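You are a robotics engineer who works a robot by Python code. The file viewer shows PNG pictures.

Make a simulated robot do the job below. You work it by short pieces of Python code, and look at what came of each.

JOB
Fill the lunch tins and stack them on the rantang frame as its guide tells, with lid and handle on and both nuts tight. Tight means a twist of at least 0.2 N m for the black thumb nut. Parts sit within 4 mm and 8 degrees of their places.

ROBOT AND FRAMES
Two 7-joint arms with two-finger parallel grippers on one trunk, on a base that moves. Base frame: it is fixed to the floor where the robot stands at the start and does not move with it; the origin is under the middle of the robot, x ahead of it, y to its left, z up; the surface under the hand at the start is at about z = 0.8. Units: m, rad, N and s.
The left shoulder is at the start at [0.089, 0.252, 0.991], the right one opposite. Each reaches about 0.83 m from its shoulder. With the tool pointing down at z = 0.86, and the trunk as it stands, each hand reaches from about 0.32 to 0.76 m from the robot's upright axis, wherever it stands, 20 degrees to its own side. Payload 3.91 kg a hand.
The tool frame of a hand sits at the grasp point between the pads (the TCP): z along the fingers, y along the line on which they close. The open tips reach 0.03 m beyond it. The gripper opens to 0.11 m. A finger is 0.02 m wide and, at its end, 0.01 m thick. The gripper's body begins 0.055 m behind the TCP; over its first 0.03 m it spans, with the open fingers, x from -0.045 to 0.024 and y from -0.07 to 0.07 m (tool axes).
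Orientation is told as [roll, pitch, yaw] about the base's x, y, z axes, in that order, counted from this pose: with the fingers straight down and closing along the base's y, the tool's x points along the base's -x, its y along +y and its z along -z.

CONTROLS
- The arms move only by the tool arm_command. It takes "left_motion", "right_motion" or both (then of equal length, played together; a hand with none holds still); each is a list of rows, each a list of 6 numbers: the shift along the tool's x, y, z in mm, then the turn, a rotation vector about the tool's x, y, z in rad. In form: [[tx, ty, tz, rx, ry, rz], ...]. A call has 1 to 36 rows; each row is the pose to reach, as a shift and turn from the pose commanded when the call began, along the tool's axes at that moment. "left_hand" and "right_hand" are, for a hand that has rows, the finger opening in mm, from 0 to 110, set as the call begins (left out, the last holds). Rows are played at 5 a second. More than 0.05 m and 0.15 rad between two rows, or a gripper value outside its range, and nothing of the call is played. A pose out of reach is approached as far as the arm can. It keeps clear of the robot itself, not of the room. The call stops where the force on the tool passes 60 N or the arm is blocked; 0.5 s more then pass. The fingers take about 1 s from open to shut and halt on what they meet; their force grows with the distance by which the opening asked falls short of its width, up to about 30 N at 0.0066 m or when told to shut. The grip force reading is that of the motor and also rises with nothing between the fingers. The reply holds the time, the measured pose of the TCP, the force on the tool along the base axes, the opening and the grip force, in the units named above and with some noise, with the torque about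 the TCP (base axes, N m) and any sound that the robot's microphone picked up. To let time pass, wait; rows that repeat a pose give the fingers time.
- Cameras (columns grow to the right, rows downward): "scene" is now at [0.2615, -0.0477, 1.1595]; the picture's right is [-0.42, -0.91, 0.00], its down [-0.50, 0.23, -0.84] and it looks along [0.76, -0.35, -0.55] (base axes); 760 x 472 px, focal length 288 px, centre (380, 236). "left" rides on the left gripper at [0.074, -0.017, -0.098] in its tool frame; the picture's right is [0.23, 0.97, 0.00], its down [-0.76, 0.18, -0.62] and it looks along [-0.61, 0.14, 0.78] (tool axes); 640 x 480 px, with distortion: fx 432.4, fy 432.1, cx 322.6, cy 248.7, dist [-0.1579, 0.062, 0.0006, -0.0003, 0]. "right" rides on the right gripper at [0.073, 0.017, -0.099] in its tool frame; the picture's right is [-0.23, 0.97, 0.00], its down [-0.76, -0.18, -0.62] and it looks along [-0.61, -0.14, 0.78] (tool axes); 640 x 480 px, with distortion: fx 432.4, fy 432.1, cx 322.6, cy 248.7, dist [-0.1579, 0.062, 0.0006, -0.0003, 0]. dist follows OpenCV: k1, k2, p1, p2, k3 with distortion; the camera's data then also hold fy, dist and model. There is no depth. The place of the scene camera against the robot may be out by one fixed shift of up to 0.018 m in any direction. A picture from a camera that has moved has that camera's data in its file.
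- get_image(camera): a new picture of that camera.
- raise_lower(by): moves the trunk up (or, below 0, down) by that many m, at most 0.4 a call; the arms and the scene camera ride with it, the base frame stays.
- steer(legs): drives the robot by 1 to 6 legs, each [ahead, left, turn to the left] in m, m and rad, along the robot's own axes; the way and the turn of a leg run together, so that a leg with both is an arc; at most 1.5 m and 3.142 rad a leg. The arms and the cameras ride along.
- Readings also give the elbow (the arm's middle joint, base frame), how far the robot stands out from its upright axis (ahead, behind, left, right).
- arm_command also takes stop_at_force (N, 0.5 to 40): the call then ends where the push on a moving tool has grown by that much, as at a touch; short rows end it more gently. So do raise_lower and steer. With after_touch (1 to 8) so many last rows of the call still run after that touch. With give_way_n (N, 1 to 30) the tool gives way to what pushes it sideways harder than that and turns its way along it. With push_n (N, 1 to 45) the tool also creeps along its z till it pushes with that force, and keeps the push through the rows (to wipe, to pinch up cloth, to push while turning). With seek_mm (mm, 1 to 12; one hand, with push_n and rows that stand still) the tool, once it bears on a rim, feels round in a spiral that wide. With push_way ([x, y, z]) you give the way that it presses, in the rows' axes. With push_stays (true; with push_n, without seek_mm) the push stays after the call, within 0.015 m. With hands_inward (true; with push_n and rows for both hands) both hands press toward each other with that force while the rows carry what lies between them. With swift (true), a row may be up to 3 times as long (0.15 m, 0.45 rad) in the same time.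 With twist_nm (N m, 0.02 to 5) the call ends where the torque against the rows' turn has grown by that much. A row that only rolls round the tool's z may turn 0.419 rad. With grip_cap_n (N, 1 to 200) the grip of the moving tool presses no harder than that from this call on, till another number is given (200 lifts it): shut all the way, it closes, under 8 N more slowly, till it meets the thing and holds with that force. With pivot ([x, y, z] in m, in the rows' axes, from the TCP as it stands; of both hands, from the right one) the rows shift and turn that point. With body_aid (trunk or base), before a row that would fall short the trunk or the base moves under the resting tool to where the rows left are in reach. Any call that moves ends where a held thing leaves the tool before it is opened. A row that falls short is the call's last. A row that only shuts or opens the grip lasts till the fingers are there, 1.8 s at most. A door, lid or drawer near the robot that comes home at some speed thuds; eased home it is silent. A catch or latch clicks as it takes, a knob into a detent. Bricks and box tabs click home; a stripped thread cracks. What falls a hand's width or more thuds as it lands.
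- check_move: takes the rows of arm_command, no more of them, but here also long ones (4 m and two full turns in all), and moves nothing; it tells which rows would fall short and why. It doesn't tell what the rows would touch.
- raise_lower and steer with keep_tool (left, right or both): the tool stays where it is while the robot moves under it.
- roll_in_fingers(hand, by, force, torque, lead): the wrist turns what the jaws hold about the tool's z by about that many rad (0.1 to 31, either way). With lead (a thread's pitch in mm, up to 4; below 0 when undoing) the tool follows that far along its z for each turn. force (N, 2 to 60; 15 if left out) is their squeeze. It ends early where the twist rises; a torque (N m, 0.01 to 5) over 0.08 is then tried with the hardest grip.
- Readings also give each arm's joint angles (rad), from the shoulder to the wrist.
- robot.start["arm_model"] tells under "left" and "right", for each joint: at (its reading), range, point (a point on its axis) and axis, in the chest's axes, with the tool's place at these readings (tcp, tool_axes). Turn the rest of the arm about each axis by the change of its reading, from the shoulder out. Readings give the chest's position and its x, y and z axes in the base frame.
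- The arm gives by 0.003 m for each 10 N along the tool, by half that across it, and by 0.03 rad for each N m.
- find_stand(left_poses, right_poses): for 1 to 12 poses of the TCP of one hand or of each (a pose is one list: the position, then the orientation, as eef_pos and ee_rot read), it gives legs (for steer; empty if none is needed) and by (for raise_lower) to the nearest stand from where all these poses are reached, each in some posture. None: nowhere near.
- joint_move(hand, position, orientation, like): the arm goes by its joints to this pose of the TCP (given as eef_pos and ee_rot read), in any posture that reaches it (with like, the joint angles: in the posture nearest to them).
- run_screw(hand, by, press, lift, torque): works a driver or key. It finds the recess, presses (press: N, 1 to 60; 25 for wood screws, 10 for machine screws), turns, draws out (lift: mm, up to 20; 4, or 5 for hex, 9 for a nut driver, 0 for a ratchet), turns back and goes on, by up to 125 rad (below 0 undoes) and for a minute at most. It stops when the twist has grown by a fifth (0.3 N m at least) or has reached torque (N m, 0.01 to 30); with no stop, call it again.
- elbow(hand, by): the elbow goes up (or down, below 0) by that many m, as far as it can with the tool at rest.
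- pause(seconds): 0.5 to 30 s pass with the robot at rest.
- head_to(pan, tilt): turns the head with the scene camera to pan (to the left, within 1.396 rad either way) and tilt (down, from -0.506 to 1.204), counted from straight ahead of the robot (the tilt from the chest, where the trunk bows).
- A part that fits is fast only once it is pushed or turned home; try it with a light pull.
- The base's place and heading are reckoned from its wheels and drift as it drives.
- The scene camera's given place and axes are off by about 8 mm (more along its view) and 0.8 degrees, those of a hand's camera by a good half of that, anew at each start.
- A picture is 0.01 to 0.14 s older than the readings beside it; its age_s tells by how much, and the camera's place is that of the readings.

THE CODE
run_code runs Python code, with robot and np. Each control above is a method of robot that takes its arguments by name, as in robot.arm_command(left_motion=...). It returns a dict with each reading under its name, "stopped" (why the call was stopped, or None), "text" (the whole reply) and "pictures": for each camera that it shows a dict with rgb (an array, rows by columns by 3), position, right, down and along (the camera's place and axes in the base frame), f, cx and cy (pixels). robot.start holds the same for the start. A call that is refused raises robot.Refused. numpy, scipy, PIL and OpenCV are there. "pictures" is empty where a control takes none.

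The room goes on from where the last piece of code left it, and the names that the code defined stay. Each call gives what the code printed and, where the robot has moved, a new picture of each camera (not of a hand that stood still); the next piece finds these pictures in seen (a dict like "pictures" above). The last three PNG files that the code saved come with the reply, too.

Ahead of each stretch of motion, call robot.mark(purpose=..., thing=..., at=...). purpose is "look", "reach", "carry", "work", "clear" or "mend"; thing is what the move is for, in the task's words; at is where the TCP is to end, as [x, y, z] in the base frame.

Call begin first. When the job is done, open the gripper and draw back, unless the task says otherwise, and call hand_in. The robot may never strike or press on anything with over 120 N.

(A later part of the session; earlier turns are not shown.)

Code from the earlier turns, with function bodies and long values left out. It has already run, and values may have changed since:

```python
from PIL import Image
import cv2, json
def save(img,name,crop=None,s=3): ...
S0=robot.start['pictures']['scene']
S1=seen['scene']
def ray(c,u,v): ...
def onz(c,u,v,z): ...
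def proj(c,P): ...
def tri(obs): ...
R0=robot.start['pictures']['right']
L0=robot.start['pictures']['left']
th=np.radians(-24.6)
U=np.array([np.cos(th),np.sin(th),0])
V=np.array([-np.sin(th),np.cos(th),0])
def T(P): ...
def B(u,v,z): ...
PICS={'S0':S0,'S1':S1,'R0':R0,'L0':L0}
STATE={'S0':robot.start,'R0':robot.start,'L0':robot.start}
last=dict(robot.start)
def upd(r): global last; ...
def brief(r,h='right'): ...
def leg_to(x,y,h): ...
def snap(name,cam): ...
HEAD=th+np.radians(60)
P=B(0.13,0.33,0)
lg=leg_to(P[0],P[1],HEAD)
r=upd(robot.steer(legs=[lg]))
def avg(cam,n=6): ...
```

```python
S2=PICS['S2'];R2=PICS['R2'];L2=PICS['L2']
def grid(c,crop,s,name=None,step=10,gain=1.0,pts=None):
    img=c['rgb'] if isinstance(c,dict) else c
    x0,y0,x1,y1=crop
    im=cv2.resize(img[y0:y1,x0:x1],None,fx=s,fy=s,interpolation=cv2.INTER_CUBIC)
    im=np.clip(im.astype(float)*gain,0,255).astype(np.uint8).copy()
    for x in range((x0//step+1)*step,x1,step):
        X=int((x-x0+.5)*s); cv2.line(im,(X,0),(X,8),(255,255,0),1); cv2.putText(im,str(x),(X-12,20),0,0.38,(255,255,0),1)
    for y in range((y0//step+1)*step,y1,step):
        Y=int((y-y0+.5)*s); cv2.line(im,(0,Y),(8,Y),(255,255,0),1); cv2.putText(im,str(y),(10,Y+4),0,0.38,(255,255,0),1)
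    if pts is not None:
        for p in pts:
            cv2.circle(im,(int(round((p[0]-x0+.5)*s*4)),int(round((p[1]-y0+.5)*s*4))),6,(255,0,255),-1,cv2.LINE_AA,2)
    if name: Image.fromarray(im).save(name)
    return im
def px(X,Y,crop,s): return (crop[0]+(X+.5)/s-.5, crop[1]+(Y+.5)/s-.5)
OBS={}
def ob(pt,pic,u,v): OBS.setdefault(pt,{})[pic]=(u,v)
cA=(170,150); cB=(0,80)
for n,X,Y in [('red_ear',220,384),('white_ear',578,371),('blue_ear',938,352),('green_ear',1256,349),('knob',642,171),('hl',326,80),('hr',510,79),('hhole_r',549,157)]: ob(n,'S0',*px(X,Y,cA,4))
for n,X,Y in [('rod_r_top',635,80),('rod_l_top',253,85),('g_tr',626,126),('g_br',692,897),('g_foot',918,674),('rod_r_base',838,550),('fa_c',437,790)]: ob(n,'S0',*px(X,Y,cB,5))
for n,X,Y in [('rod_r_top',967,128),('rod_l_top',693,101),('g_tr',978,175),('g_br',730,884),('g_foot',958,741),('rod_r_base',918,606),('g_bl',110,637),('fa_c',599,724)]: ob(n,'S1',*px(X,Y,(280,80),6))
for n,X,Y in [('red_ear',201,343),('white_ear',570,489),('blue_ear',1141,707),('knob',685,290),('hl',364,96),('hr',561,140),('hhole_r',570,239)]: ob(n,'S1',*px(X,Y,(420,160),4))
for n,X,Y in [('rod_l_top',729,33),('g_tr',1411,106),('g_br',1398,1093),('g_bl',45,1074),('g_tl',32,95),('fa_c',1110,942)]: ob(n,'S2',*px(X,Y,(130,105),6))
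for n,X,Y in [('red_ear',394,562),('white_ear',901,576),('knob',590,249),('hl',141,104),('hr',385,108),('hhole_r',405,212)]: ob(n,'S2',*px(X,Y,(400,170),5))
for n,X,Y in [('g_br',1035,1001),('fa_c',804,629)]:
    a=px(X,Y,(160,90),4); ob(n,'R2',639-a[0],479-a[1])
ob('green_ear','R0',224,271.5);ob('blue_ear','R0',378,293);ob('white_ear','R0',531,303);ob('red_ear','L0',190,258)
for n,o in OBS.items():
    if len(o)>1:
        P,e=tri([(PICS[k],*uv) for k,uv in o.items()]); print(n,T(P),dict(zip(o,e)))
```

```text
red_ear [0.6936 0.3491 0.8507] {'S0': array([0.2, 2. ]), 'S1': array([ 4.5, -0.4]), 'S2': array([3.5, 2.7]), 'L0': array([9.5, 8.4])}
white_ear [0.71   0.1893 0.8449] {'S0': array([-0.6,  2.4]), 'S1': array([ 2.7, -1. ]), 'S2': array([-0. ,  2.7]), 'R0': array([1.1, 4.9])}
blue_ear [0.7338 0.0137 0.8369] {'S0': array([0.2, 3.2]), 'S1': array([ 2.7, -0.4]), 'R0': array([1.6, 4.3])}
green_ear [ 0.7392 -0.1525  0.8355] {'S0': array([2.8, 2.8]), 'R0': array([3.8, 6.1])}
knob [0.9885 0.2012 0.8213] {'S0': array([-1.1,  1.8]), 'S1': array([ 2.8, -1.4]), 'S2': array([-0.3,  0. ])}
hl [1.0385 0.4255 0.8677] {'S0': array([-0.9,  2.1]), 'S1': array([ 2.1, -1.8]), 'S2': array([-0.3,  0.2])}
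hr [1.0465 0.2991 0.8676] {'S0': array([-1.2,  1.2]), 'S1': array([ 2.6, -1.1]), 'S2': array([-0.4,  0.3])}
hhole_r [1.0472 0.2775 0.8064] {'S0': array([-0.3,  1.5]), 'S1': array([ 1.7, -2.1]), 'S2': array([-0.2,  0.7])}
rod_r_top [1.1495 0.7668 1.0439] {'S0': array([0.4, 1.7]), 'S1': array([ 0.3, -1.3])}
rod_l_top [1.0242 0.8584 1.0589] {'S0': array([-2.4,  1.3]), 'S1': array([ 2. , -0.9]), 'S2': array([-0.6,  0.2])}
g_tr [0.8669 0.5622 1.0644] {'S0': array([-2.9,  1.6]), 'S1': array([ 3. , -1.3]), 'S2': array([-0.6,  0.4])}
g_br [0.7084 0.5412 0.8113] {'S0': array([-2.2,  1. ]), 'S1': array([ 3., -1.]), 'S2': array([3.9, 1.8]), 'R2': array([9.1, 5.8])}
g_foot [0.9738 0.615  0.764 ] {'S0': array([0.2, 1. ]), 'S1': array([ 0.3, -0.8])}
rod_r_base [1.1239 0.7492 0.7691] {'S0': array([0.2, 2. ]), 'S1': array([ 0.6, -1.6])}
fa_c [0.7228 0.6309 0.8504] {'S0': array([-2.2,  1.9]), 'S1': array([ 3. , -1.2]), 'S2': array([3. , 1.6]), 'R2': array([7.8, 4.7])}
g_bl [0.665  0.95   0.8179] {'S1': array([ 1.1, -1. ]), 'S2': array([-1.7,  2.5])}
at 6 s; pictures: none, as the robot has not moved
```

```python
from scipy.optimize import least_squares
from scipy.spatial.transform import Rotation as Rot
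STAND={'S0':0,'S1':0,'R0':0,'L0':0,'S2':1,'R2':1,'L2':1}
STATE['S1']=robot.start
def camtype(k): return {'S':'scene','R':'right','L':'left'}[k[0]]
CAL={'scene':np.zeros(9),'right':np.zeros(6),'left':np.zeros(6)}
DRIFT={}
def Rz(a): return Rot.from_euler('z',a).as_matrix()
def corr(c,typ,cal,xyh,drift=None):
    M=np.array([c['right'],c['down'],c['along']]).T
    u_,s_,v_=np.linalg.svd(M); M=u_@v_
    p=np.array(c['position'])+M@cal[:3]
    M=M@Rot.from_rotvec(cal[3:6]).as_matrix()
    if typ=='scene': p=p+Rz(xyh[2])@cal[6:9]
    if drift is not None:
        o=np.array([xyh[0],xyh[1],0]); Rd=Rz(drift[2]); p=o+Rd@(p-o)+np.array([drift[0],drift[1],0]); M=Rd@M
    d=dict(c); d.update(position=p,right=M[:,0],down=M[:,1],along=M[:,2]); return d
def C(k,cal=None,drift=None):
    cal=cal or CAL; drift=DRIFT if drift is None else drift
    return corr(PICS[k],camtype(k),cal[camtype(k)],STATE[k]['robot x, y, heading'],drift.get(STAND[k]))
def BA(ref,extra=None,verbose=True,sig=0.5,only=None):
    global CAL,DRIFT,PTS
    names=[n for n,o in OBS.items() if len(o)>1 and (only is None or n in only)]
    keys=sorted({k for n in names for k in OBS[n]})
    st=sorted({STAND[k] for k in keys}-{ref})
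    P0=np.array([tri([(C(k),*uv) for k,uv in OBS[n].items()])[0] for n in names])
    x0=np.concatenate([CAL['scene'],CAL['right'],CAL['left'],np.zeros(3*len(st)),P0.ravel()])
    sg=np.array([.005,.005,.01,.009,.009,.009,.008,.008,.008]+[.003,.003,.005,.005,.005,.005]*2+[.01,.01,.01]*len(st))
    def unp(x):
        cal={'scene':x[:9],'right':x[9:15],'left':x[15:21]}
        dr={s:x[21+3*i:24+3*i] for i,s in enumerate(st)}
        return cal,dr,dict(zip(names,x[21+3*len(st):].reshape(-1,3)))
    byk={k:[n for n in names if k in OBS[n]] for k in keys}
    def res(x,split=False):
        cal,dr,P=unp(x); out=[];D={}
        for k in keys:
            e=proj(C(k,cal,dr),[P[n] for n in byk[k]])-np.array([OBS[n][k] for n in byk[k]])
            D[k]=dict(zip(byk[k],e)); out.append(e.ravel()/sig)
        if split: return D
        out.append(x[:len(sg)]/sg)
        if extra: out.append(np.array(extra(P,cal,dr)))
        return np.concatenate(out)
    s=least_squares(res,x0,x_scale=0.01,loss='soft_l1',f_scale=2.0)
    CAL,DRIFT,PTS=unp(s.x); D=res(s.x,True)
    cov=np.linalg.pinv(s.jac.T@s.jac); sd=np.sqrt(np.diag(cov))
    if verbose:
        print('cal',CAL,'\nsd',sd[:21],'\ndrift',DRIFT)
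        for i,n in enumerate(names): print(n,T(PTS[n]),sd[21+3*len(st)+3*i:][:3],{k:tuple(np.round(D[k][n],1).tolist()) for k in OBS[n]})
def ex0(P,cal,dr):
    e=[(P[a][2]-P['white_ear'][2])/0.0005 for a in ['red_ear','blue_ear','green_ear']]
    e+=[(P['rod_l_top'][2]-P['rod_r_top'][2])/0.0005,(P['hl'][2]-P['hr'][2])/0.001,(P['g_br'][2]-P['g_bl'][2])/0.0005]
    e+=list((P['rod_r_top'][:2]-P['rod_r_base'][:2])/0.001)
    return e
BA(1,ex0)
```

```text
cal {'scene': array([ 0.008 ,  0.0012, -0.0117, -0.0022,  0.0046, -0.0063, -0.0042, -0.002 ,  0.002 ]), 'right': array([ 0.0003,  0.0006,  0.0017, -0.0007,  0.0007,  0.0017]), 'left': array([ 0.0005, -0.0001,  0.0004,  0.0001,  0.0006,  0.    ])} 
sd [0.0013 0.0041 0.003  0.0022 0.0047 0.0028 0.0039 0.0035 0.0054 0.0028 0.0025 0.0045 0.0045 0.0046 0.004  0.0027 0.0026 0.0049 0.0046 0.0047 0.005 ] 
drift {0: array([ 0.0072, -0.002 ,  0.0016])}
red_ear [0.6883 0.3373 0.8588] [0.0047 0.0047 0.0059] {'S0': (-0.0, -0.3), 'S1': (-0.1, 0.0), 'S2': (0.1, 0.1), 'L0': (0.0, -0.0)}
white_ear [0.6995 0.1742 0.8588] [0.0049 0.0061 0.0058] {'S0': (0.2, -0.3), 'S1': (-0.1, -0.1), 'S2': (0.2, 0.2), 'R0': (0.1, 0.1)}
blue_ear [0.7154 0.0044 0.859 ] [0.0053 0.0077 0.0059] {'S0': (-0.3, 0.0), 'S1': (-0.1, -0.2), 'R0': (-0.3, -0.3)}
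green_ear [ 0.7179 -0.1509  0.8589] [0.0057 0.0093 0.0059] {'S0': (-0.1, 0.4), 'R0': (-0.1, 0.1)}
knob [0.9731 0.186  0.8337] [0.0072 0.0074 0.0064] {'S0': (-0.5, 0.4), 'S1': (0.3, 0.3), 'S2': (-0.0, -0.6)}
hl [1.0253 0.4081 0.8769] [0.0081 0.0057 0.006 ] {'S0': (-0.1, 0.7), 'S1': (-0.0, -0.5), 'S2': (0.2, -0.3)}
hr [1.0335 0.283  0.8772] [0.0079 0.0068 0.006 ] {'S0': (-0.4, -0.0), 'S1': (0.4, 0.6), 'S2': (-0.2, -0.1)}
hhole_r [1.0334 0.2609 0.8174] [0.008  0.0071 0.0066] {'S0': (0.5, 0.2), 'S1': (-0.4, -0.5), 'S2': (0.1, 0.1)}
rod_r_top [1.0441 0.6792 1.0608] [0.0142 0.0046 0.0048] {'S0': (-0.0, 0.1), 'S1': (0.3, -0.1)}
rod_l_top [1.0219 0.8462 1.0608] [0.011  0.0037 0.0048] {'S0': (-0.2, -0.1), 'S1': (0.4, 0.2), 'S2': (-0.1, 0.1)}
g_tr [0.8615 0.5472 1.0692] [0.0069 0.0038 0.0045] {'S0': (-0.4, -0.0), 'S1': (1.0, -0.2), 'S2': (-0.1, 0.4)}
g_br [0.7109 0.5335 0.8096] [0.005  0.0033 0.0063] {'S0': (0.0, -0.4), 'S1': (-0.3, 0.5), 'S2': (0.1, -0.1), 'R2': (0.0, -0.0)}
g_foot [0.8941 0.5466 0.8102] [0.0203 0.0054 0.0107] {'S0': (-0.0, -0.5), 'S1': (-0.1, 0.6)}
rod_r_base [1.0443 0.679  0.8073] [0.0142 0.0046 0.0078] {'S0': (0.0, 0.4), 'S1': (-0.1, -0.6)}
fa_c [0.7246 0.6238 0.85  ] [0.0055 0.0029 0.0061] {'S0': (0.1, 0.2), 'S1': (0.0, -0.0), 'S2': (0.3, -0.3), 'R2': (0.2, 0.0)}
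g_bl [0.6729 0.9514 0.8096] [0.0066 0.0039 0.0063] {'S1': (-0.2, 0.4), 'S2': (0.0, -0.2)}
at 6 s; pictures: none, as the robot has not moved
```

```python
AM=robot.start['arm_model']
R_DOWN=np.diag([-1.,1,-1])
def rpy2R(rpy): return Rot.from_euler('xyz',rpy).as_matrix()@R_DOWN
def R2rpy(R): return Rot.from_matrix(R@R_DOWN).as_euler('xyz')
def chest(st=None):
    st=st or last
    M=np.array(st['chest axes']).T; u_,s_,v_=np.linalg.svd(M); return np.array(st['chest position']),u_@v_
def fk(h,q,ch=None,full=False):
    m=AM[h]; R=np.eye(3); t=np.zeros(3); pts=[];axs=[]
    for i in range(7):
        a=np.array(m['axis'][i]); a=a/np.linalg.norm(a); p=np.array(m['point'][i])
        pts.append(R@p+t); axs.append(R@a)
        Ri=Rot.from_rotvec(a*(q[i]-m['at'][i])).as_matrix()
        t=t+R@(p-Ri@p); R=R@Ri
    cp,cR=ch if ch is not None else chest()
    P=cp+cR@(R@np.array(m['tcp'])+t); RR=cR@R@np.array(m['tool_axes']).T
    if full: return P,RR,np.array([cp+cR@p for p in pts]),np.array([cR@a for a in axs])
    return P,RR
P,RR=fk('right',last['right_joint angles']); print(P,R2rpy(RR),last['right_eef_pos'])
print(robot.start['left_eef_pos'],fk('left',robot.start['left_joint angles'],chest(robot.start)))
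def ik(h,P,R,q0,ch=None,it=60):
    q=np.array(q0,float); rg=np.array(AM[h]['range']); lo=rg[:,0]+0.02; hi=rg[:,1]-0.02
    for k in range(it):
        p,r,pts,axs=fk(h,q,ch,True)
        e=np.concatenate([P-p,0.2*Rot.from_matrix(R@r.T).as_rotvec()])
        if np.linalg.norm(e)<2e-4: break
        J=np.vstack([np.cross(axs,p-pts).T,0.2*axs.T])
        act=np.ones(7,bool)
        for _ in range(3):
            Ja=J*act; dq=Ja.T@np.linalg.solve(Ja@Ja.T+1e-4*np.eye(6),e)
            bad=((q<=lo+1e-6)&(dq<0))|((q>=hi-1e-6)&(dq>0))
            if not bad.any(): break
            act&=~bad
        dq*=min(1,0.3/np.abs(dq).max()); q=np.clip(q+dq,lo,hi)
    return q,np.linalg.norm(e)
# table outline
for k,pts in [('S0',[(0,353),(375,351.5),(750,349),(567,179),(180,178.5)]),('S2',[(0,370),(430,415),(420,205),(140,261)]),('S1',[(239,199),(500,304),(750,404)])]:
    for p in pts: print(k,p,T(onz(C(k),*p,0.805)))
x0,y0,h0=last['robot x, y, heading']
for v in np.arange(-0.2,0.9,0.1):
  for u in [1.05,1.1]:
    r=robot.find_stand(right_poses=[[*B(u,v,0.84),0,0,th]])
    lg=r.get('legs')
    if lg:
        d=Rz(h0)@np.array([lg[0][0],lg[0][1],0])+[x0,y0,0]; print(u,round(v,2),T(d)[:2],np.degrees(h0+sum(l[2] for l in lg)-th).round(),r.get('by'))
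    else: print(u,v,r['text'])
```

```text
[0.7516 0.2392 1.0745] [0.0003 0.0005 0.6207] [0.7522, 0.2409, 1.0741]
[0.5383, 0.1043, 1.0866] (array([0.5381, 0.1026, 1.086 ]), array([[-1.    , -0.0014, -0.0003],
       [-0.0015,  1.    ,  0.0023],
       [ 0.0003,  0.0023, -1.    ]]))
S0 (0, 353) [0.5018 0.5825 0.805 ]
S0 (375, 351.5) [0.5041 0.0584 0.805 ]
S0 (750, 349) [ 0.5081 -0.4849  0.805 ]
S0 (567, 179) [ 1.1525 -0.5733  0.805 ]
S0 (180, 178.5) [1.1394 0.6966 0.805 ]
S2 (0, 370) [0.495  0.9979 0.805 ]
S2 (430, 415) [0.4987 0.419  0.805 ]
S2 (420, 205) [1.0846 0.4222 0.805 ]
S2 (140, 261) [0.7425 1.0084 0.805 ]
S1 (239, 199) [0.4967 0.9946 0.805 ]
S1 (500, 304) [0.6387 0.2394 0.805 ]
S1 (750, 404) [ 0.6961 -0.0602  0.805 ]
1.05 -0.2 [ 0.2326 -0.2497] 60.0 0.0
1.1 -0.2 legs: None
by: None
1.05 -0.1 [0.2146 0.0201] 60.0 0.0
1.1 -0.1 legs: None
by: None
1.05 0.0 [0.2243 0.1875] 60.0 0.0
1.1 0.0 legs: None
by: None
1.05 0.1 [0.2243 0.1875] 60.0 0.0
1.1 0.10000000000000003 legs: None
by: None
1.05 0.2 [0.234 0.355] 60.0 0.0
1.1 0.2 legs: None
by: None
1.05 0.3 [0.234 0.355] 60.0 0.0
1.1 0.3 [0.234 0.355] 60.0 0.0
1.05 0.4 [0.234 0.355] 60.0 0.0
1.1 0.4 [0.234 0.355] 75.0 0.0
1.05 0.5 [0.234 0.355] 75.0 0.0
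1.1 0.5 legs: None
by: None
1.05 0.6 [0.216  0.6248] 60.0 0.0
1.1 0.6000000000000001 legs: None
by: None
1.05 0.7 [0.2257 0.7922] 60.0 0.0
1.1 0.7 legs: None
by: None
1.05 0.8 [0.2257 0.7922] 60.0 0.0
1.1 0.8 legs: None
by: None
at 6 s; pictures: scene
```

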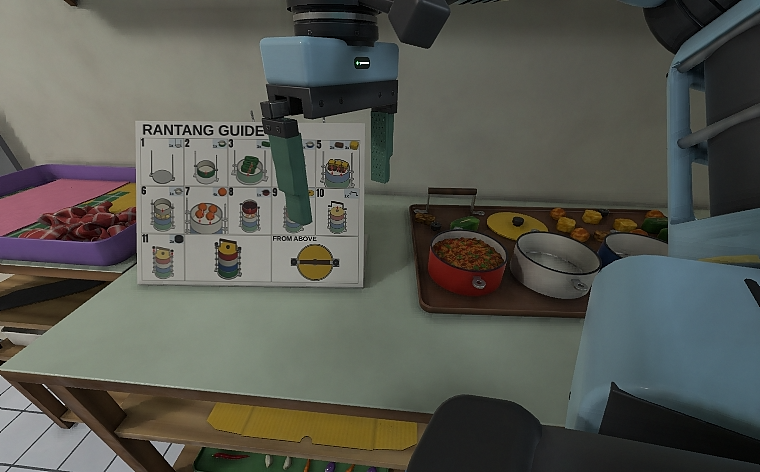

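```python
robot.mark(purpose="reach", thing="rantang frame", at=[*B(1.04,0.68,1.03)])
P=B(0.22,0.56,0); lg=leg_to(P[0],P[1],last['robot x, y, heading'][2]); print(P,lg)
r=upd(robot.steer(legs=[lg])); print(r['text'])
def shot(name,cam,stand,n=4):
    PICS[name]=avg(cam,n); STATE[name]=dict(last); STAND[name]=stand; return PICS[name]
shot('S3','scene',2); shot('R3','right',2);
```

```text
[0.4331 0.4176 0.    ] [0.24581869059315337, 0.03927016885085029, 0.0]
time: 8.2
left_eef_pos: [0.808, 0.8136, 1.0872]
left_ee_rot: [0.0, 0.0, 0.625]
left_force: [-0.4, 0.2, 0.5]
left_ft_torque: [-0.02, 0.02, 0.0]
left_grip_width: 0.1101
left_finger_force: 0.3
left_joint angles: [2.649, 0.319, -1.367, 1.264, 1.902, -2.011, 1.065]
left_elbow: [0.5466, 0.9046, 1.1353]
right_eef_pos: [0.9289, 0.413, 1.0754]
right_ee_rot: [0.0, 0.0, 0.622]
right_force: [-0.6, 0.3, 0.7]
right_ft_torque: [0.01, 0.03, 0.02]
right_grip_width: 0.1101
right_finger_force: 0.1
right_joint angles: [0.443, 2.34, 0.677, 1.913, 2.41, -1.62, 0.712]
right_elbow: [0.8383, 0.1194, 1.2279]
trunk travel left (down, up): [-0.25, 0.264]
robot x, y, heading: [0.4297, 0.4167, 0.62]
stands out: [0.589, 0.321, 0.403, 0.559]
chest position: [0.4902, 0.4584, 1.0029]
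chest axes: [[0.6555, 0.4699, -0.5912], [-0.5826, 0.8127, 0.0], [0.4805, 0.3445, 0.8065]]
head pan, tilt: [-0.948, 0.552]
at 8 s; pictures: scene, right, left
```

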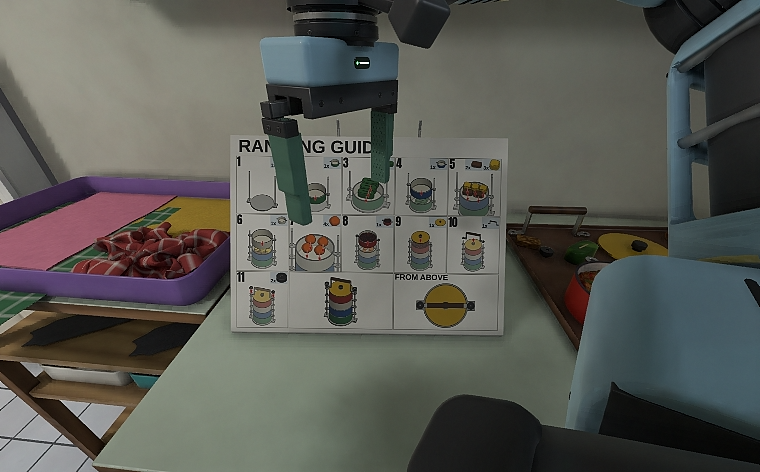

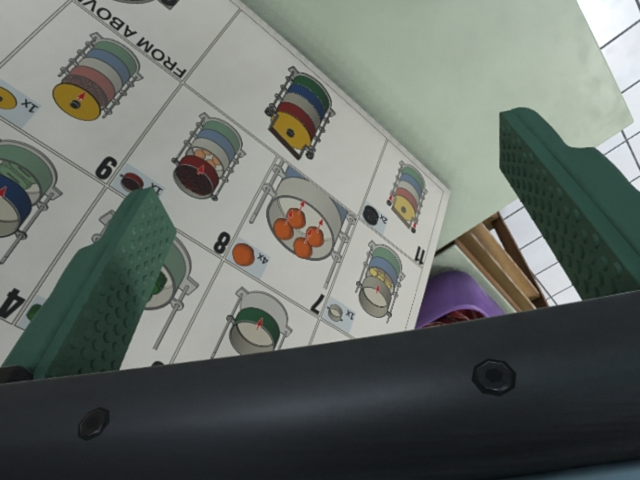

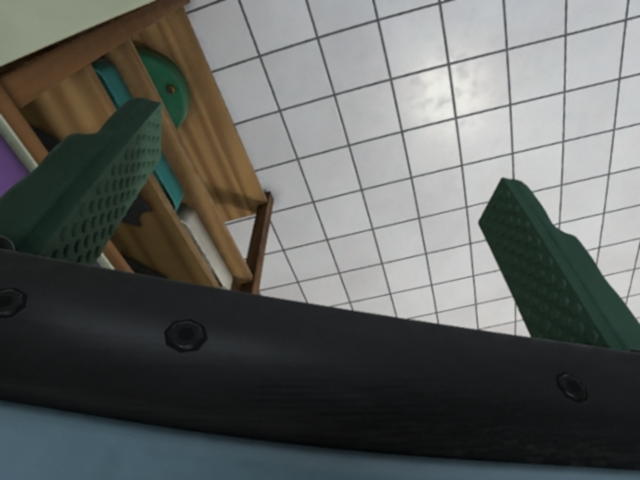

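```python
grid(PICS['S3'],(220,110,520,345),5,'a.png',gain=1.3)
grid(PICS['R3'],(150,40,470,360),4,'b.png',gain=1.2)
grid(PICS['S3'],(245,0,465,235),5,'c.png',gain=1.5)
```

```text
at 8 s; pictures: a.png, b.png, c.png
```

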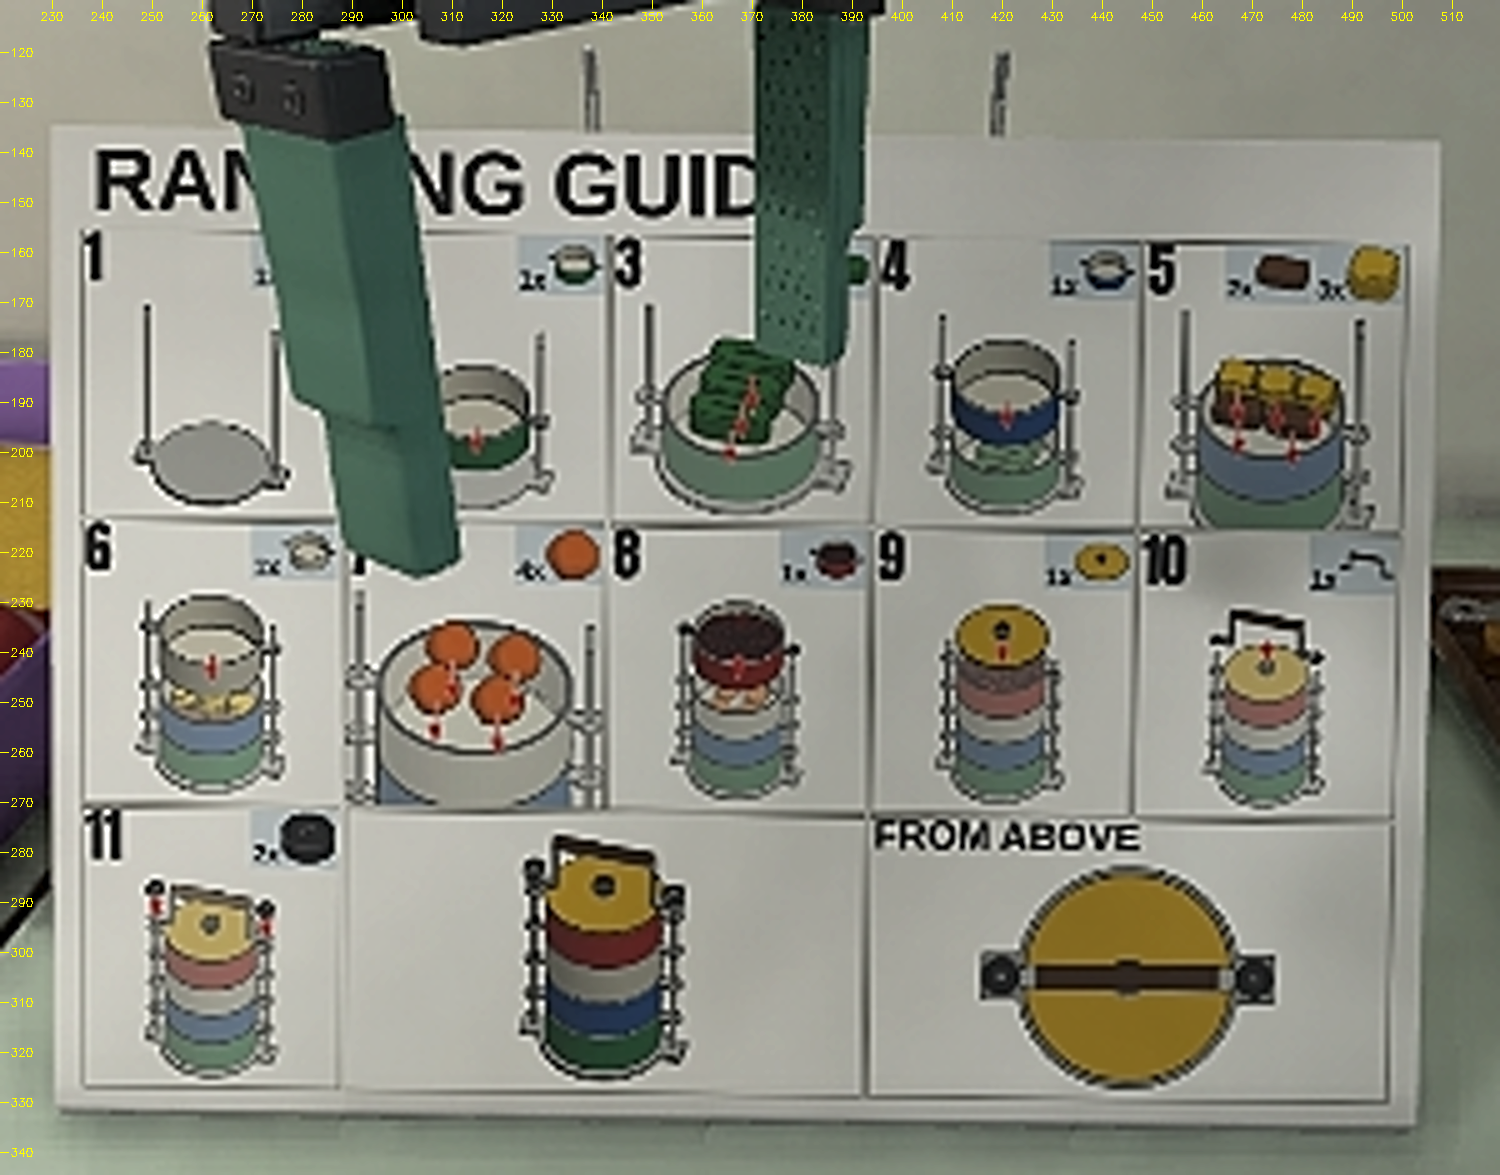

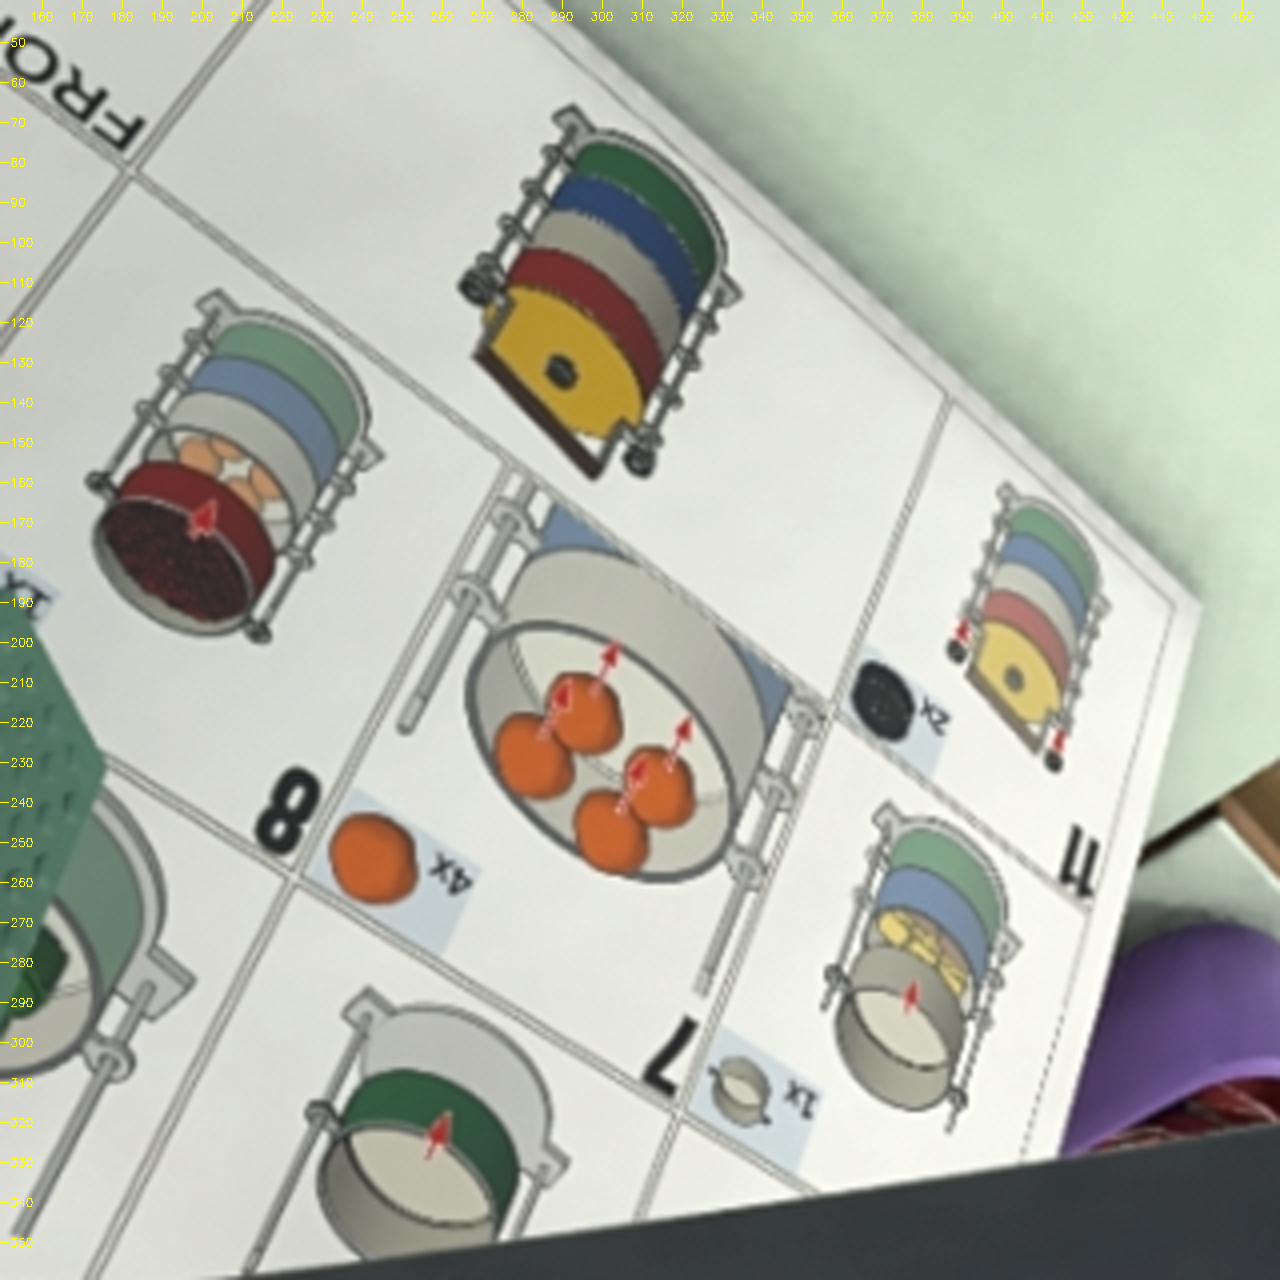

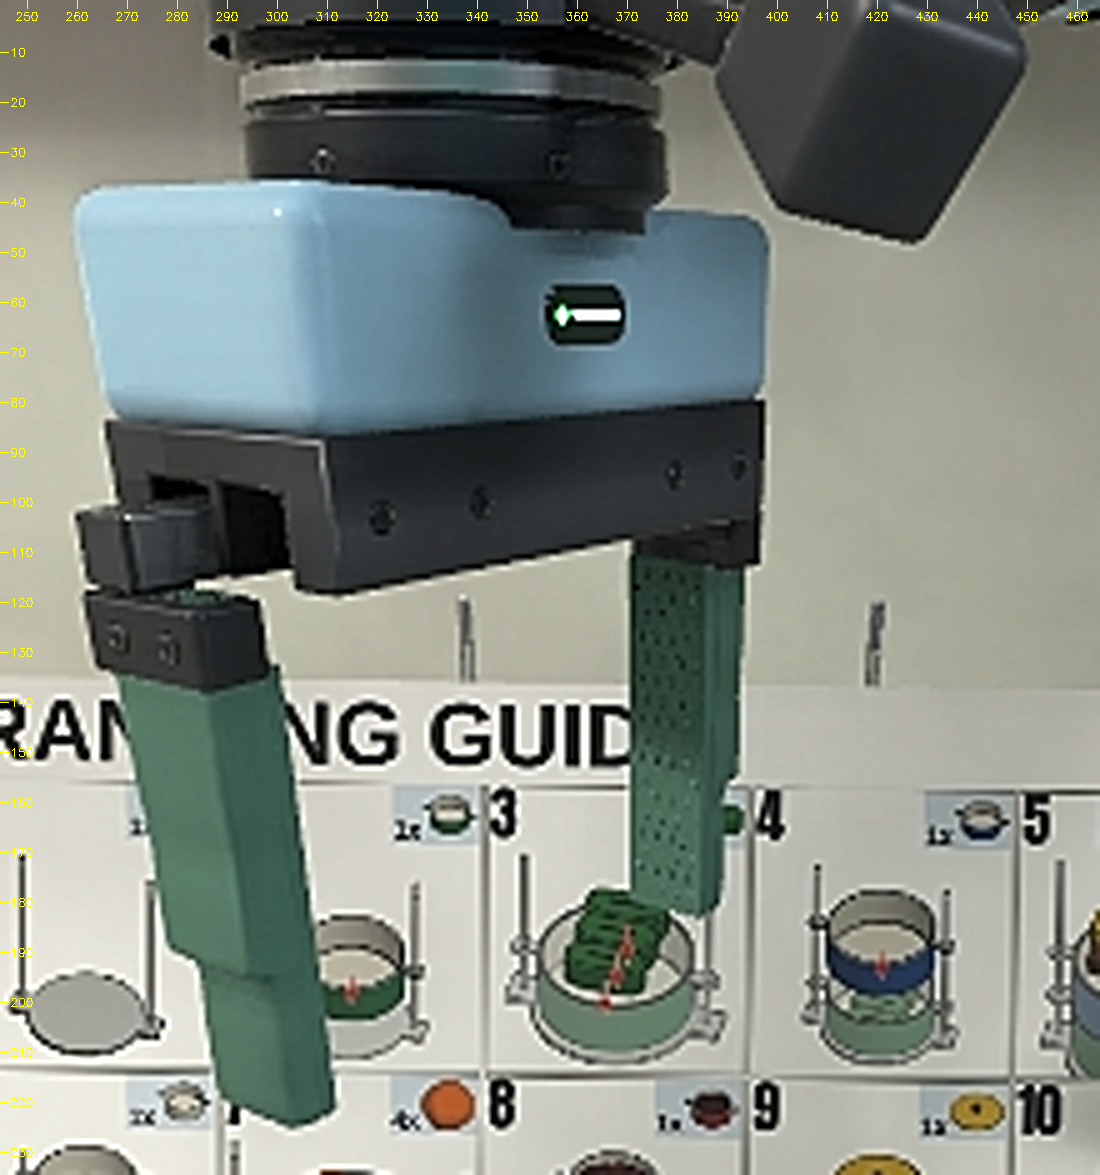

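```python
for n,X,Y in [('rod_l_top',589,46),('rod_r_top',1003,53),('g_tl',50,125),('g_tr',1440,141),('g_br',1417,1127),('g_bl',56,1110),('fa_c',1128,976),('x_a',868,813),('x_b',609,524),('x_c',343,807),('p1',452,647),('p2',514,657),('p3',434,691),('p4',498,701)]: ob(n,'S3',*px(X,Y,(220,110),5))
for n,X,Y in [('g_bl',1203,601),('x_a',130,172),('x_b',295,878),('x_c',834,714),('p1',611,832),('p2',534,755),('p3',658,786),('p4',585,713)]: ob(n,'R3',*px(X,Y,(150,40),4))
a=px(619,287,(160,90),4); ob('x_a','R2',639-a[0],479-a[1])
for n,X,Y in [('x_a',850,781),('x_b',591,492),('x_c',329,776),('p1',434,611),('p2',496,622),('p3',418,655),('p4',481,666)]: ob(n,'S2',*px(X,Y,(130,105),6))
BA(2,ex0)
# gripper outline
def tool(st=None,h='right'):
    st=st or last
    return np.array(st[h+'_eef_pos']),rpy2R(st[h+'_ee_rot'])
Pt,Rt=tool()
c=C('S3')
def toolpt(u,v,ax,val):
    o,d=ray(c,u,v); o=Rt.T@(o-Pt); d=Rt.T@d; return o+d*(val-o[ax])/d[ax]
for n,X,Y,ax,val in [('rail top near',322,440,0,0.022),('rail bot near',333,597,0,0.022),('rail top far',763,400,0,.022),('rail bot far',760,515,0,.022),('rail top -x',107,420,0,-.022),('tip outer +x',297,1127,0,0.01),('tip outer -x',222,1103,0,-0.01),('tip inner',335,1108,0,0.01),('far tip +x inner',700,915,0,0.01),('far tip -x inner',633,900,0,-0.01),('step',250,990,0,0.01),('step2',168,945,0,-0.01),('finger top outer',215,692,0,0.011),('holder bot',100,670,0,-0.011),('blue top near',300,200,0,0.024),('blue far',770,230,0,0.024),('cam low',920,245,1,0.038),('cam right',1027,60,1,0.038),('cam left',715,80,1,0.038),('cam lowleft',778,210,1,0.038),('wrist l',240,95,1,0),('wrist r',662,95,1,0)]:
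    print(n,toolpt(*px(X,Y,(245,0),5),ax,val))
```

```text
cal {'scene': array([ 0.0071,  0.0008, -0.0107, -0.0045,  0.0071, -0.0054, -0.0026, -0.0019,  0.0034]), 'right': array([ 0.0001, -0.001 ,  0.0023, -0.0085, -0.0012, -0.0004]), 'left': array([ 0.0003,  0.0013,  0.0002, -0.0015,  0.0004, -0.0005])} 
sd [0.0011 0.0041 0.0029 0.0017 0.0037 0.0023 0.0037 0.0031 0.0054 0.0027 0.0025 0.0045 0.0042 0.0037 0.0037 0.0027 0.0026 0.0049 0.0047 0.0047 0.005 ] 
drift {0: array([ 0.0088, -0.0032,  0.0012]), 1: array([ 0.0031, -0.0009, -0.0011])}
red_ear [0.6937 0.3377 0.8581] [0.0043 0.0052 0.0053] {'S0': (-0.1, -0.3), 'S1': (-0.0, -0.0), 'S2': (0.1, 0.1), 'L0': (0.0, 0.0)}
white_ear [0.7043 0.174  0.8582] [0.0048 0.0065 0.0053] {'S0': (0.3, -0.1), 'S1': (-0.2, 0.0), 'S2': (0.2, 0.2), 'R0': (0.1, 0.3)}
blue_ear [0.7204 0.0036 0.8585] [0.0055 0.0078 0.0053] {'S0': (-0.1, -0.0), 'S1': (-0.3, -0.2), 'R0': (-0.4, -0.3)}
green_ear [ 0.7231 -0.1523  0.8582] [0.0063 0.0091 0.0053] {'S0': (0.0, 0.2), 'R0': (0.0, 0.1)}
knob [0.9788 0.185  0.8327] [0.0059 0.0077 0.0058] {'S0': (-0.4, 0.4), 'S1': (0.2, 0.4), 'S2': (0.0, -0.7)}
hl [1.032  0.4077 0.8756] [0.0063 0.0062 0.0054] {'S0': (-0.1, 0.6), 'S1': (0.0, -0.5), 'S2': (0.2, -0.3)}
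hr [1.0399 0.2822 0.8759] [0.0062 0.0072 0.0054] {'S0': (-0.3, -0.1), 'S1': (0.4, 0.7), 'S2': (-0.3, -0.1)}
hhole_r [1.0395 0.2599 0.8161] [0.0065 0.0075 0.006 ] {'S0': (0.6, 0.2), 'S1': (-0.4, -0.4), 'S2': (0.1, 0.0)}
rod_r_top [1.0469 0.676  1.0598] [0.0065 0.0045 0.0043] {'S0': (-0.1, 0.3), 'S1': (0.5, 0.1), 'S3': (-0.0, -0.2)}
rod_l_top [1.0318 0.8484 1.0598] [0.0073 0.0036 0.0043] {'S0': (-0.2, -0.3), 'S1': (0.6, 0.0), 'S2': (-0.1, 0.1), 'S3': (0.0, 0.3)}
g_tr [0.8691 0.5481 1.0686] [0.0047 0.0045 0.0042] {'S0': (-0.4, -0.1), 'S1': (1.2, -0.2), 'S2': (-0.1, 0.5), 'S3': (-0.0, 0.0)}
g_br [0.7171 0.5343 0.8085] [0.0039 0.0039 0.0056] {'S0': (0.1, -0.3), 'S1': (-0.2, 0.4), 'S2': (0.3, -0.1), 'R2': (0.2, 0.0), 'S3': (-0.0, -0.1)}
g_foot [0.9015 0.5475 0.8083] [0.0197 0.0059 0.0103] {'S0': (-0.0, -0.5), 'S1': (-0.1, 0.6)}
rod_r_base [1.047  0.6758 0.8074] [0.0065 0.0046 0.006 ] {'S0': (-0.0, 0.5), 'S1': (0.0, -0.5)}
fa_c [0.7317 0.6255 0.8481] [0.004  0.0034 0.0054] {'S0': (0.2, 0.5), 'S1': (0.1, -0.0), 'S2': (0.3, -0.1), 'R2': (0.3, 0.3), 'S3': (0.3, -0.0)}
g_bl [0.6792 0.9537 0.8085] [0.0043 0.0027 0.0056] {'S1': (-0.4, 0.2), 'S2': (-0.2, 0.2), 'S3': (-0.3, -0.5), 'R3': (-0.3, -0.3)}
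g_tl [0.8319 0.9693 1.0683] [0.0073 0.003  0.0043] {'S2': (0.0, -0.1), 'S3': (-0.0, 0.1)}
x_a [0.7503 0.7086 0.8887] [0.004  0.0031 0.0051] {'S3': (-0.1, 0.5), 'R3': (-0.0, -0.1), 'R2': (0.1, 0.5), 'S2': (0.4, 0.2)}
x_b [0.7882 0.7938 0.965 ] [0.0046 0.0028 0.0048] {'S3': (-0.4, -0.0), 'R3': (-0.2, -0.1), 'S2': (-0.1, -0.1)}
x_c [0.7363 0.8714 0.8887] [0.0044 0.0026 0.0052] {'S3': (-0.8, -0.0), 'R3': (-0.4, -0.3), 'S2': (-0.3, -0.2)}
p1 [0.7638 0.8389 0.9329] [0.0045 0.0027 0.005 ] {'S3': (-0.1, -0.4), 'R3': (0.1, -0.0), 'S2': (0.3, 0.2)}
p2 [0.7628 0.8189 0.931 ] [0.0044 0.0027 0.005 ] {'S3': (0.3, -0.1), 'R3': (0.2, 0.1), 'S2': (0.3, 0.2)}
p3 [0.7572 0.8439 0.9207] [0.0044 0.0027 0.005 ] {'S3': (0.0, -0.4), 'R3': (0.2, 0.0), 'S2': (0.4, 0.3)}
p4 [0.7566 0.8241 0.9187] [0.0044 0.0027 0.005 ] {'S3': (-0.2, -0.3), 'R3': (-0.0, -0.1), 'S2': (0.1, 0.1)}
rail top near [ 0.022   0.049  -0.0771]
rail bot near [ 0.022   0.0501 -0.0569]
rail top far [ 0.022  -0.064  -0.0772]
rail bot far [ 0.022  -0.0644 -0.0569]
rail top -x [-0.022   0.0517 -0.0776]
tip outer +x [0.01   0.0611 0.0305]
tip outer -x [-0.01    0.0614  0.032 ]
tip inner [0.01   0.0522 0.0306]
far tip +x inner [ 0.01   -0.0632  0.03  ]
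far tip -x inner [-0.01   -0.0635  0.031 ]
step [0.01   0.0663 0.0024]
step2 [-0.01    0.0664 -0.0005]
finger top outer [ 0.011   0.0649 -0.0447]
holder bot [-0.011   0.0684 -0.0454]
blue top near [ 0.024   0.0501 -0.1045]
blue far [ 0.024  -0.0611 -0.1044]
cam low [ 0.106   0.038  -0.0995]
cam right [ 0.116   0.038  -0.1147]
cam left [ 0.0791  0.038  -0.1149]
cam lowleft [ 0.088   0.038  -0.1029]
wrist l [-0.043   0.     -0.1222]
wrist r [ 0.0443  0.     -0.1182]
at 8 s; pictures: none, as the robot has not moved
```

```python
from scipy.spatial.transform import Slerp
def RT(yaw=0,pitch=0,roll=0):
    """tool-down orientation; yaw (deg) from the table's depth axis; pitch>0 tips the fingers forward; roll>0 tips them to the hand's left"""
    return Rz(th+np.radians(yaw))@Rot.from_euler('y',-np.radians(pitch)).as_matrix()@Rot.from_euler('x',np.radians(roll)).as_matrix()@R_DOWN
def dense(wps,blend=0.03):
    Ps=[wps[0][0]];Qs=[Rot.from_matrix(wps[0][1]).as_quat()]
    for (p0,r0),(p1,r1) in zip([w[:2] for w in wps[:-1]],[w[:2] for w in wps[1:]]):
        rv=Rot.from_matrix(r1@r0.T).as_rotvec()
        n=max(2,int(max(np.linalg.norm(p1-p0),np.linalg.norm(rv)*0.3)/0.001))
        t=np.arange(1,n+1)/n
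        Ps+=list(p0+(p1-p0)*t[:,None]); Qs+=list((Rot.from_rotvec(rv*t[:,None])*Rot.from_matrix(r0)).as_quat())
    Ps=np.array(Ps);Qs=np.array(Qs)
    for i in range(1,len(Qs)):
        if Qs[i]@Qs[i-1]<0: Qs[i]*=-1
    k=int(blend/0.001)
    if k>0 and len(wps)>2:
        X=np.hstack([Ps,Qs]); Y=X.copy(); N=len(X)
        for i in range(N):
            kk=min(k,i,N-1-i); Y[i]=X[i-kk:i+kk+1].mean(0)
        Ps,Qs=Y[:,:3],Y[:,3:]
    return Ps,Rot.from_quat(Qs)
def plan(wps,h='right',v=0.04,w=0.13,blend=0.03,ease=(0.35,0.25),start=None):
    p0,r0=start if start is not None else tool(None,h)
    Ps,Rs=dense([(p0,r0)]+[(np.array(p,float),r) for p,r in wps],blend)
    ds=np.maximum(np.linalg.norm(np.diff(Ps,axis=0),axis=1)/v,(Rs[1:]*Rs[:-1].inv()).magnitude()/w)
    s=np.concatenate([[0],np.cumsum(ds+1e-9)]); L=s[-1]
    n=1
    while True:
        st=np.array([min(1,ease[0]*(i+1),ease[1]*(n-i)) for i in range(n)])
        if st.sum()>=L: break
        n+=1
    si=np.cumsum(st)/st.sum()*L; si[-1]=L
    P=np.stack([np.interp(si,s,Ps[:,j]) for j in range(3)],1); R=Slerp(s,Rs)(np.clip(si,0,L)).as_matrix()
    return list(zip(P,R))
def rows_of(poses,h='right'):
    p0,r0=tool(None,h)
    return [[*(1000*r0.T@(p-p0)),*Rot.from_matrix(r0.T@r).as_rotvec()] for p,r in poses]
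def fl(rows): return [[round(float(x),4) for x in r] for r in rows]
def chk(poses,h='right'):
    r=robot.check_move(**{h+'_motion':fl(rows_of(poses,h))[:36]}); return r['text']
def go(poses,h='right',hand=None,quiet=False,**kw):
    assert len(poses)<=36,len(poses)
    a={h+'_motion':fl(rows_of(poses,h))}
    if hand is not None: a[h+'_hand']=hand
    r=upd(robot.arm_command(**a,**kw))
    p,R=tool(None,h)
    if not quiet:
        brief(r,h); print('  T',T(p),'err mm',(1000*(p-poses[-1][0])).round(1),'deg',np.degrees(Rot.from_matrix(R@poses[-1][1].T).as_rotvec()).round(2),'rows',len(poses),'chest',r['chest position'])
        extra=[l for l in r['text'].split('\n') if not any(l.startswith(k) for k in ['time','left_','right_','trunk','robot x','stands','chest','head'])]
        if extra: print('  ',extra)
    return r
Pt,Rt=tool(STATE['R3']); c=PICS['R3']
CAMT={'right':(Rt.T@(c['position']-Pt),Rt.T@np.array([c['right'],c['down'],c['along']]).T)}
Pl,Rl=tool(robot.start,'left'); CAMT['left']=(Rl.T@(L0['position']-Pl),Rl.T@np.array([L0['right'],L0['down'],L0['along']]).T)
def vcam(p,R,h='right'):
    M=R@CAMT[h][1]; d={k:R0[k] for k in ['f','fy','cx','cy','dist']}; d.update(position=p+R@CAMT[h][0],right=M[:,0],down=M[:,1],along=M[:,2])
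    return corr(d,h,CAL[h],None)
gO=PTS['g_tl']; gX=PTS['g_tr']-gO; gY=PTS['g_bl']-gO; gN=np.cross(gX,gY); gN/=np.linalg.norm(gN)
def onguide(c,u,v):
    o,d=ray(c,u,v); return o+d*((gO-o)@gN)/(d@gN)
pan3=[onguide(C('S3'),*p) for p in [(346,175),(390,175),(390,212),(346,212)]]
pan5=[onguide(C('S3'),*p) for p in [(453,175),(496,175),(496,214),(453,214)]]
print([T(p) for p in pan3+pan5])
for u,v,z,yaw,pit in [(0.72,0.67,1.10,8,10),(0.72,0.68,1.10,8,20),(0.74,0.68,1.11,5,15),(0.72,0.68,1.12,5,5),(0.72,0.68,1.10,5,28),(0.76,0.68,1.12,5,20)]:
    c=vcam(B(u,v,z),RT(yaw,pit)); print((u,v,z,yaw,pit),proj(c,pan3).round().tolist(),proj(c,pan5).round().tolist())
```

```text
[array([0.8177, 0.789 , 1.0175]), array([0.824 , 0.7222, 1.0183]), array([0.7955, 0.7189, 0.9698]), array([0.7892, 0.7859, 0.969 ]), array([0.833 , 0.6268, 1.0193]), array([0.8391, 0.5618, 1.02  ]), array([0.8092, 0.5578, 0.9691]), array([0.803 , 0.623 , 0.9683])]
(0.72, 0.67, 1.1, 8, 10) [[534.0, 230.0], [422.0, 247.0], [405.0, 158.0], [512.0, 141.0]] [[263.0, 272.0], [164.0, 287.0], [158.0, 198.0], [252.0, 180.0]]
(0.72, 0.68, 1.1, 8, 20) [[510.0, 190.0], [397.0, 209.0], [381.0, 116.0], [492.0, 98.0]] [[240.0, 236.0], [143.0, 253.0], [129.0, 163.0], [225.0, 142.0]]
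(0.74, 0.68, 1.11, 5, 15) [[526.0, 166.0], [408.0, 189.0], [388.0, 97.0], [502.0, 74.0]] [[246.0, 223.0], [148.0, 244.0], [137.0, 155.0], [231.0, 130.0]]
(0.72, 0.68, 1.12, 5, 5) [[520.0, 221.0], [412.0, 242.0], [394.0, 160.0], [496.0, 139.0]] [[262.0, 270.0], [171.0, 287.0], [167.0, 207.0], [253.0, 186.0]]
(0.72, 0.68, 1.1, 5, 28) [[516.0, 151.0], [401.0, 174.0], [381.0, 77.0], [498.0, 53.0]] [[244.0, 207.0], [149.0, 229.0], [127.0, 138.0], [222.0, 111.0]]
(0.76, 0.68, 1.12, 5, 20) [[527.0, 106.0], [402.0, 131.0], [380.0, 34.0], [502.0, 8.0]] [[232.0, 170.0], [131.0, 195.0], [116.0, 101.0], [215.0, 71.0]]
at 8 s; pictures: none, as the robot has not moved
```

```python
robot.mark(purpose="reach", thing="rantang frame", at=[*B(1.047,0.676,1.02)])
ps=plan([(B(0.76,0.675,1.125),RT(5,19))])
t=chk(ps); print(t)
if 'short' not in t or 'no row' in t.lower():
    r=go(ps); shot('R4','right',2,6); shot('S4','scene',2)
```

```text
every row is in reach
stopped: None | t 10.7 | pos [0.9721, 0.2965, 1.1249] rot [0.002, -0.335, -0.342] F [0.5, 0.1, 0.0] M [-0.04, -0.03, 0.01] w 0.1101 ff 0.0 | q [0.857, 2.32, 0.34, 1.937, 2.15, -1.707, 1.414] elbow [0.768, 0.0586, 1.2227]
  T [0.7604 0.6743 1.1249] err mm [ 0.1 -0.9 -0.1] deg [ 0.04 -0.22  0.04] rows 11 chest [0.4901, 0.4584, 1.0029]
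   ["right joints allow a turn about the tool's z of: [1.745, -4.538]"]
at 11 s; pictures: scene, right
```

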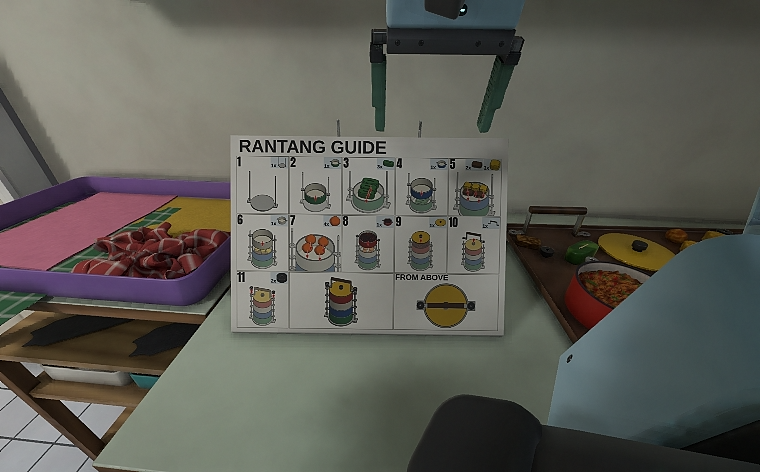

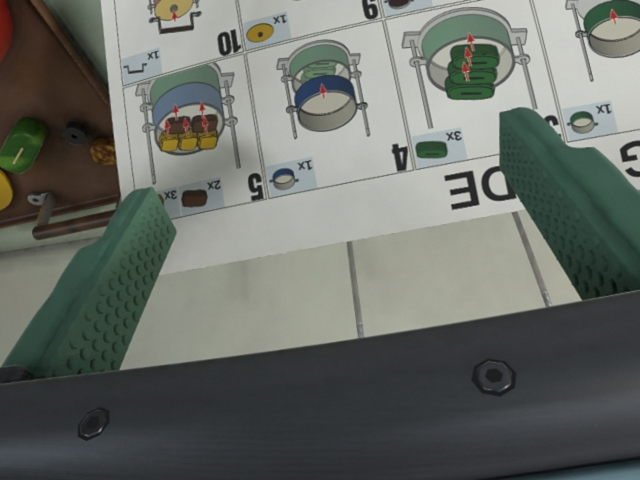

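```python
ex_=gX/np.linalg.norm(gX); ey_=gY-ex_*(gY@ex_); ey_/=np.linalg.norm(ey_)
print(np.linalg.norm(gX),gY@ey_)
def rectify(c,O,ex,ey,x0,y0,w,h,s):
    xs=x0+(np.arange(int(w*s))+.5)/s; ys=y0+(np.arange(int(h*s))+.5)/s
    X,Y=np.meshgrid(xs,ys); P=O+X.reshape(-1,1)*ex+Y.reshape(-1,1)*ey
    uv=proj(c,P).reshape(*X.shape,2).astype(np.float32)
    return cv2.remap(c['rgb'],uv[...,0],uv[...,1],cv2.INTER_CUBIC)
def sharp(im,g=1.3,sg=5,a=0.8):
    f=im.astype(float); f=f+a*(f-cv2.GaussianBlur(f,(0,0),sg)); return np.clip(f*g,0,255).astype(np.uint8)
s=11000
Image.fromarray(sharp(rectify(C('R4'),gO,ex_,ey_,0.168,0.03,0.088,0.095,s),1.4)).save('a.png')
Image.fromarray(sharp(rectify(C('R4'),gO,ex_,ey_,0.330,0.03,0.088,0.095,s),1.6)).save('b.png')
Image.fromarray(sharp(rectify(C('R3'),gO,ex_,ey_,0.087,0.117,0.088,0.095,s),1.15)).save('c.png')
```

```text
0.4228370807904121 0.3018035983886333
at 11 s; pictures: a.png, b.png, c.png
```

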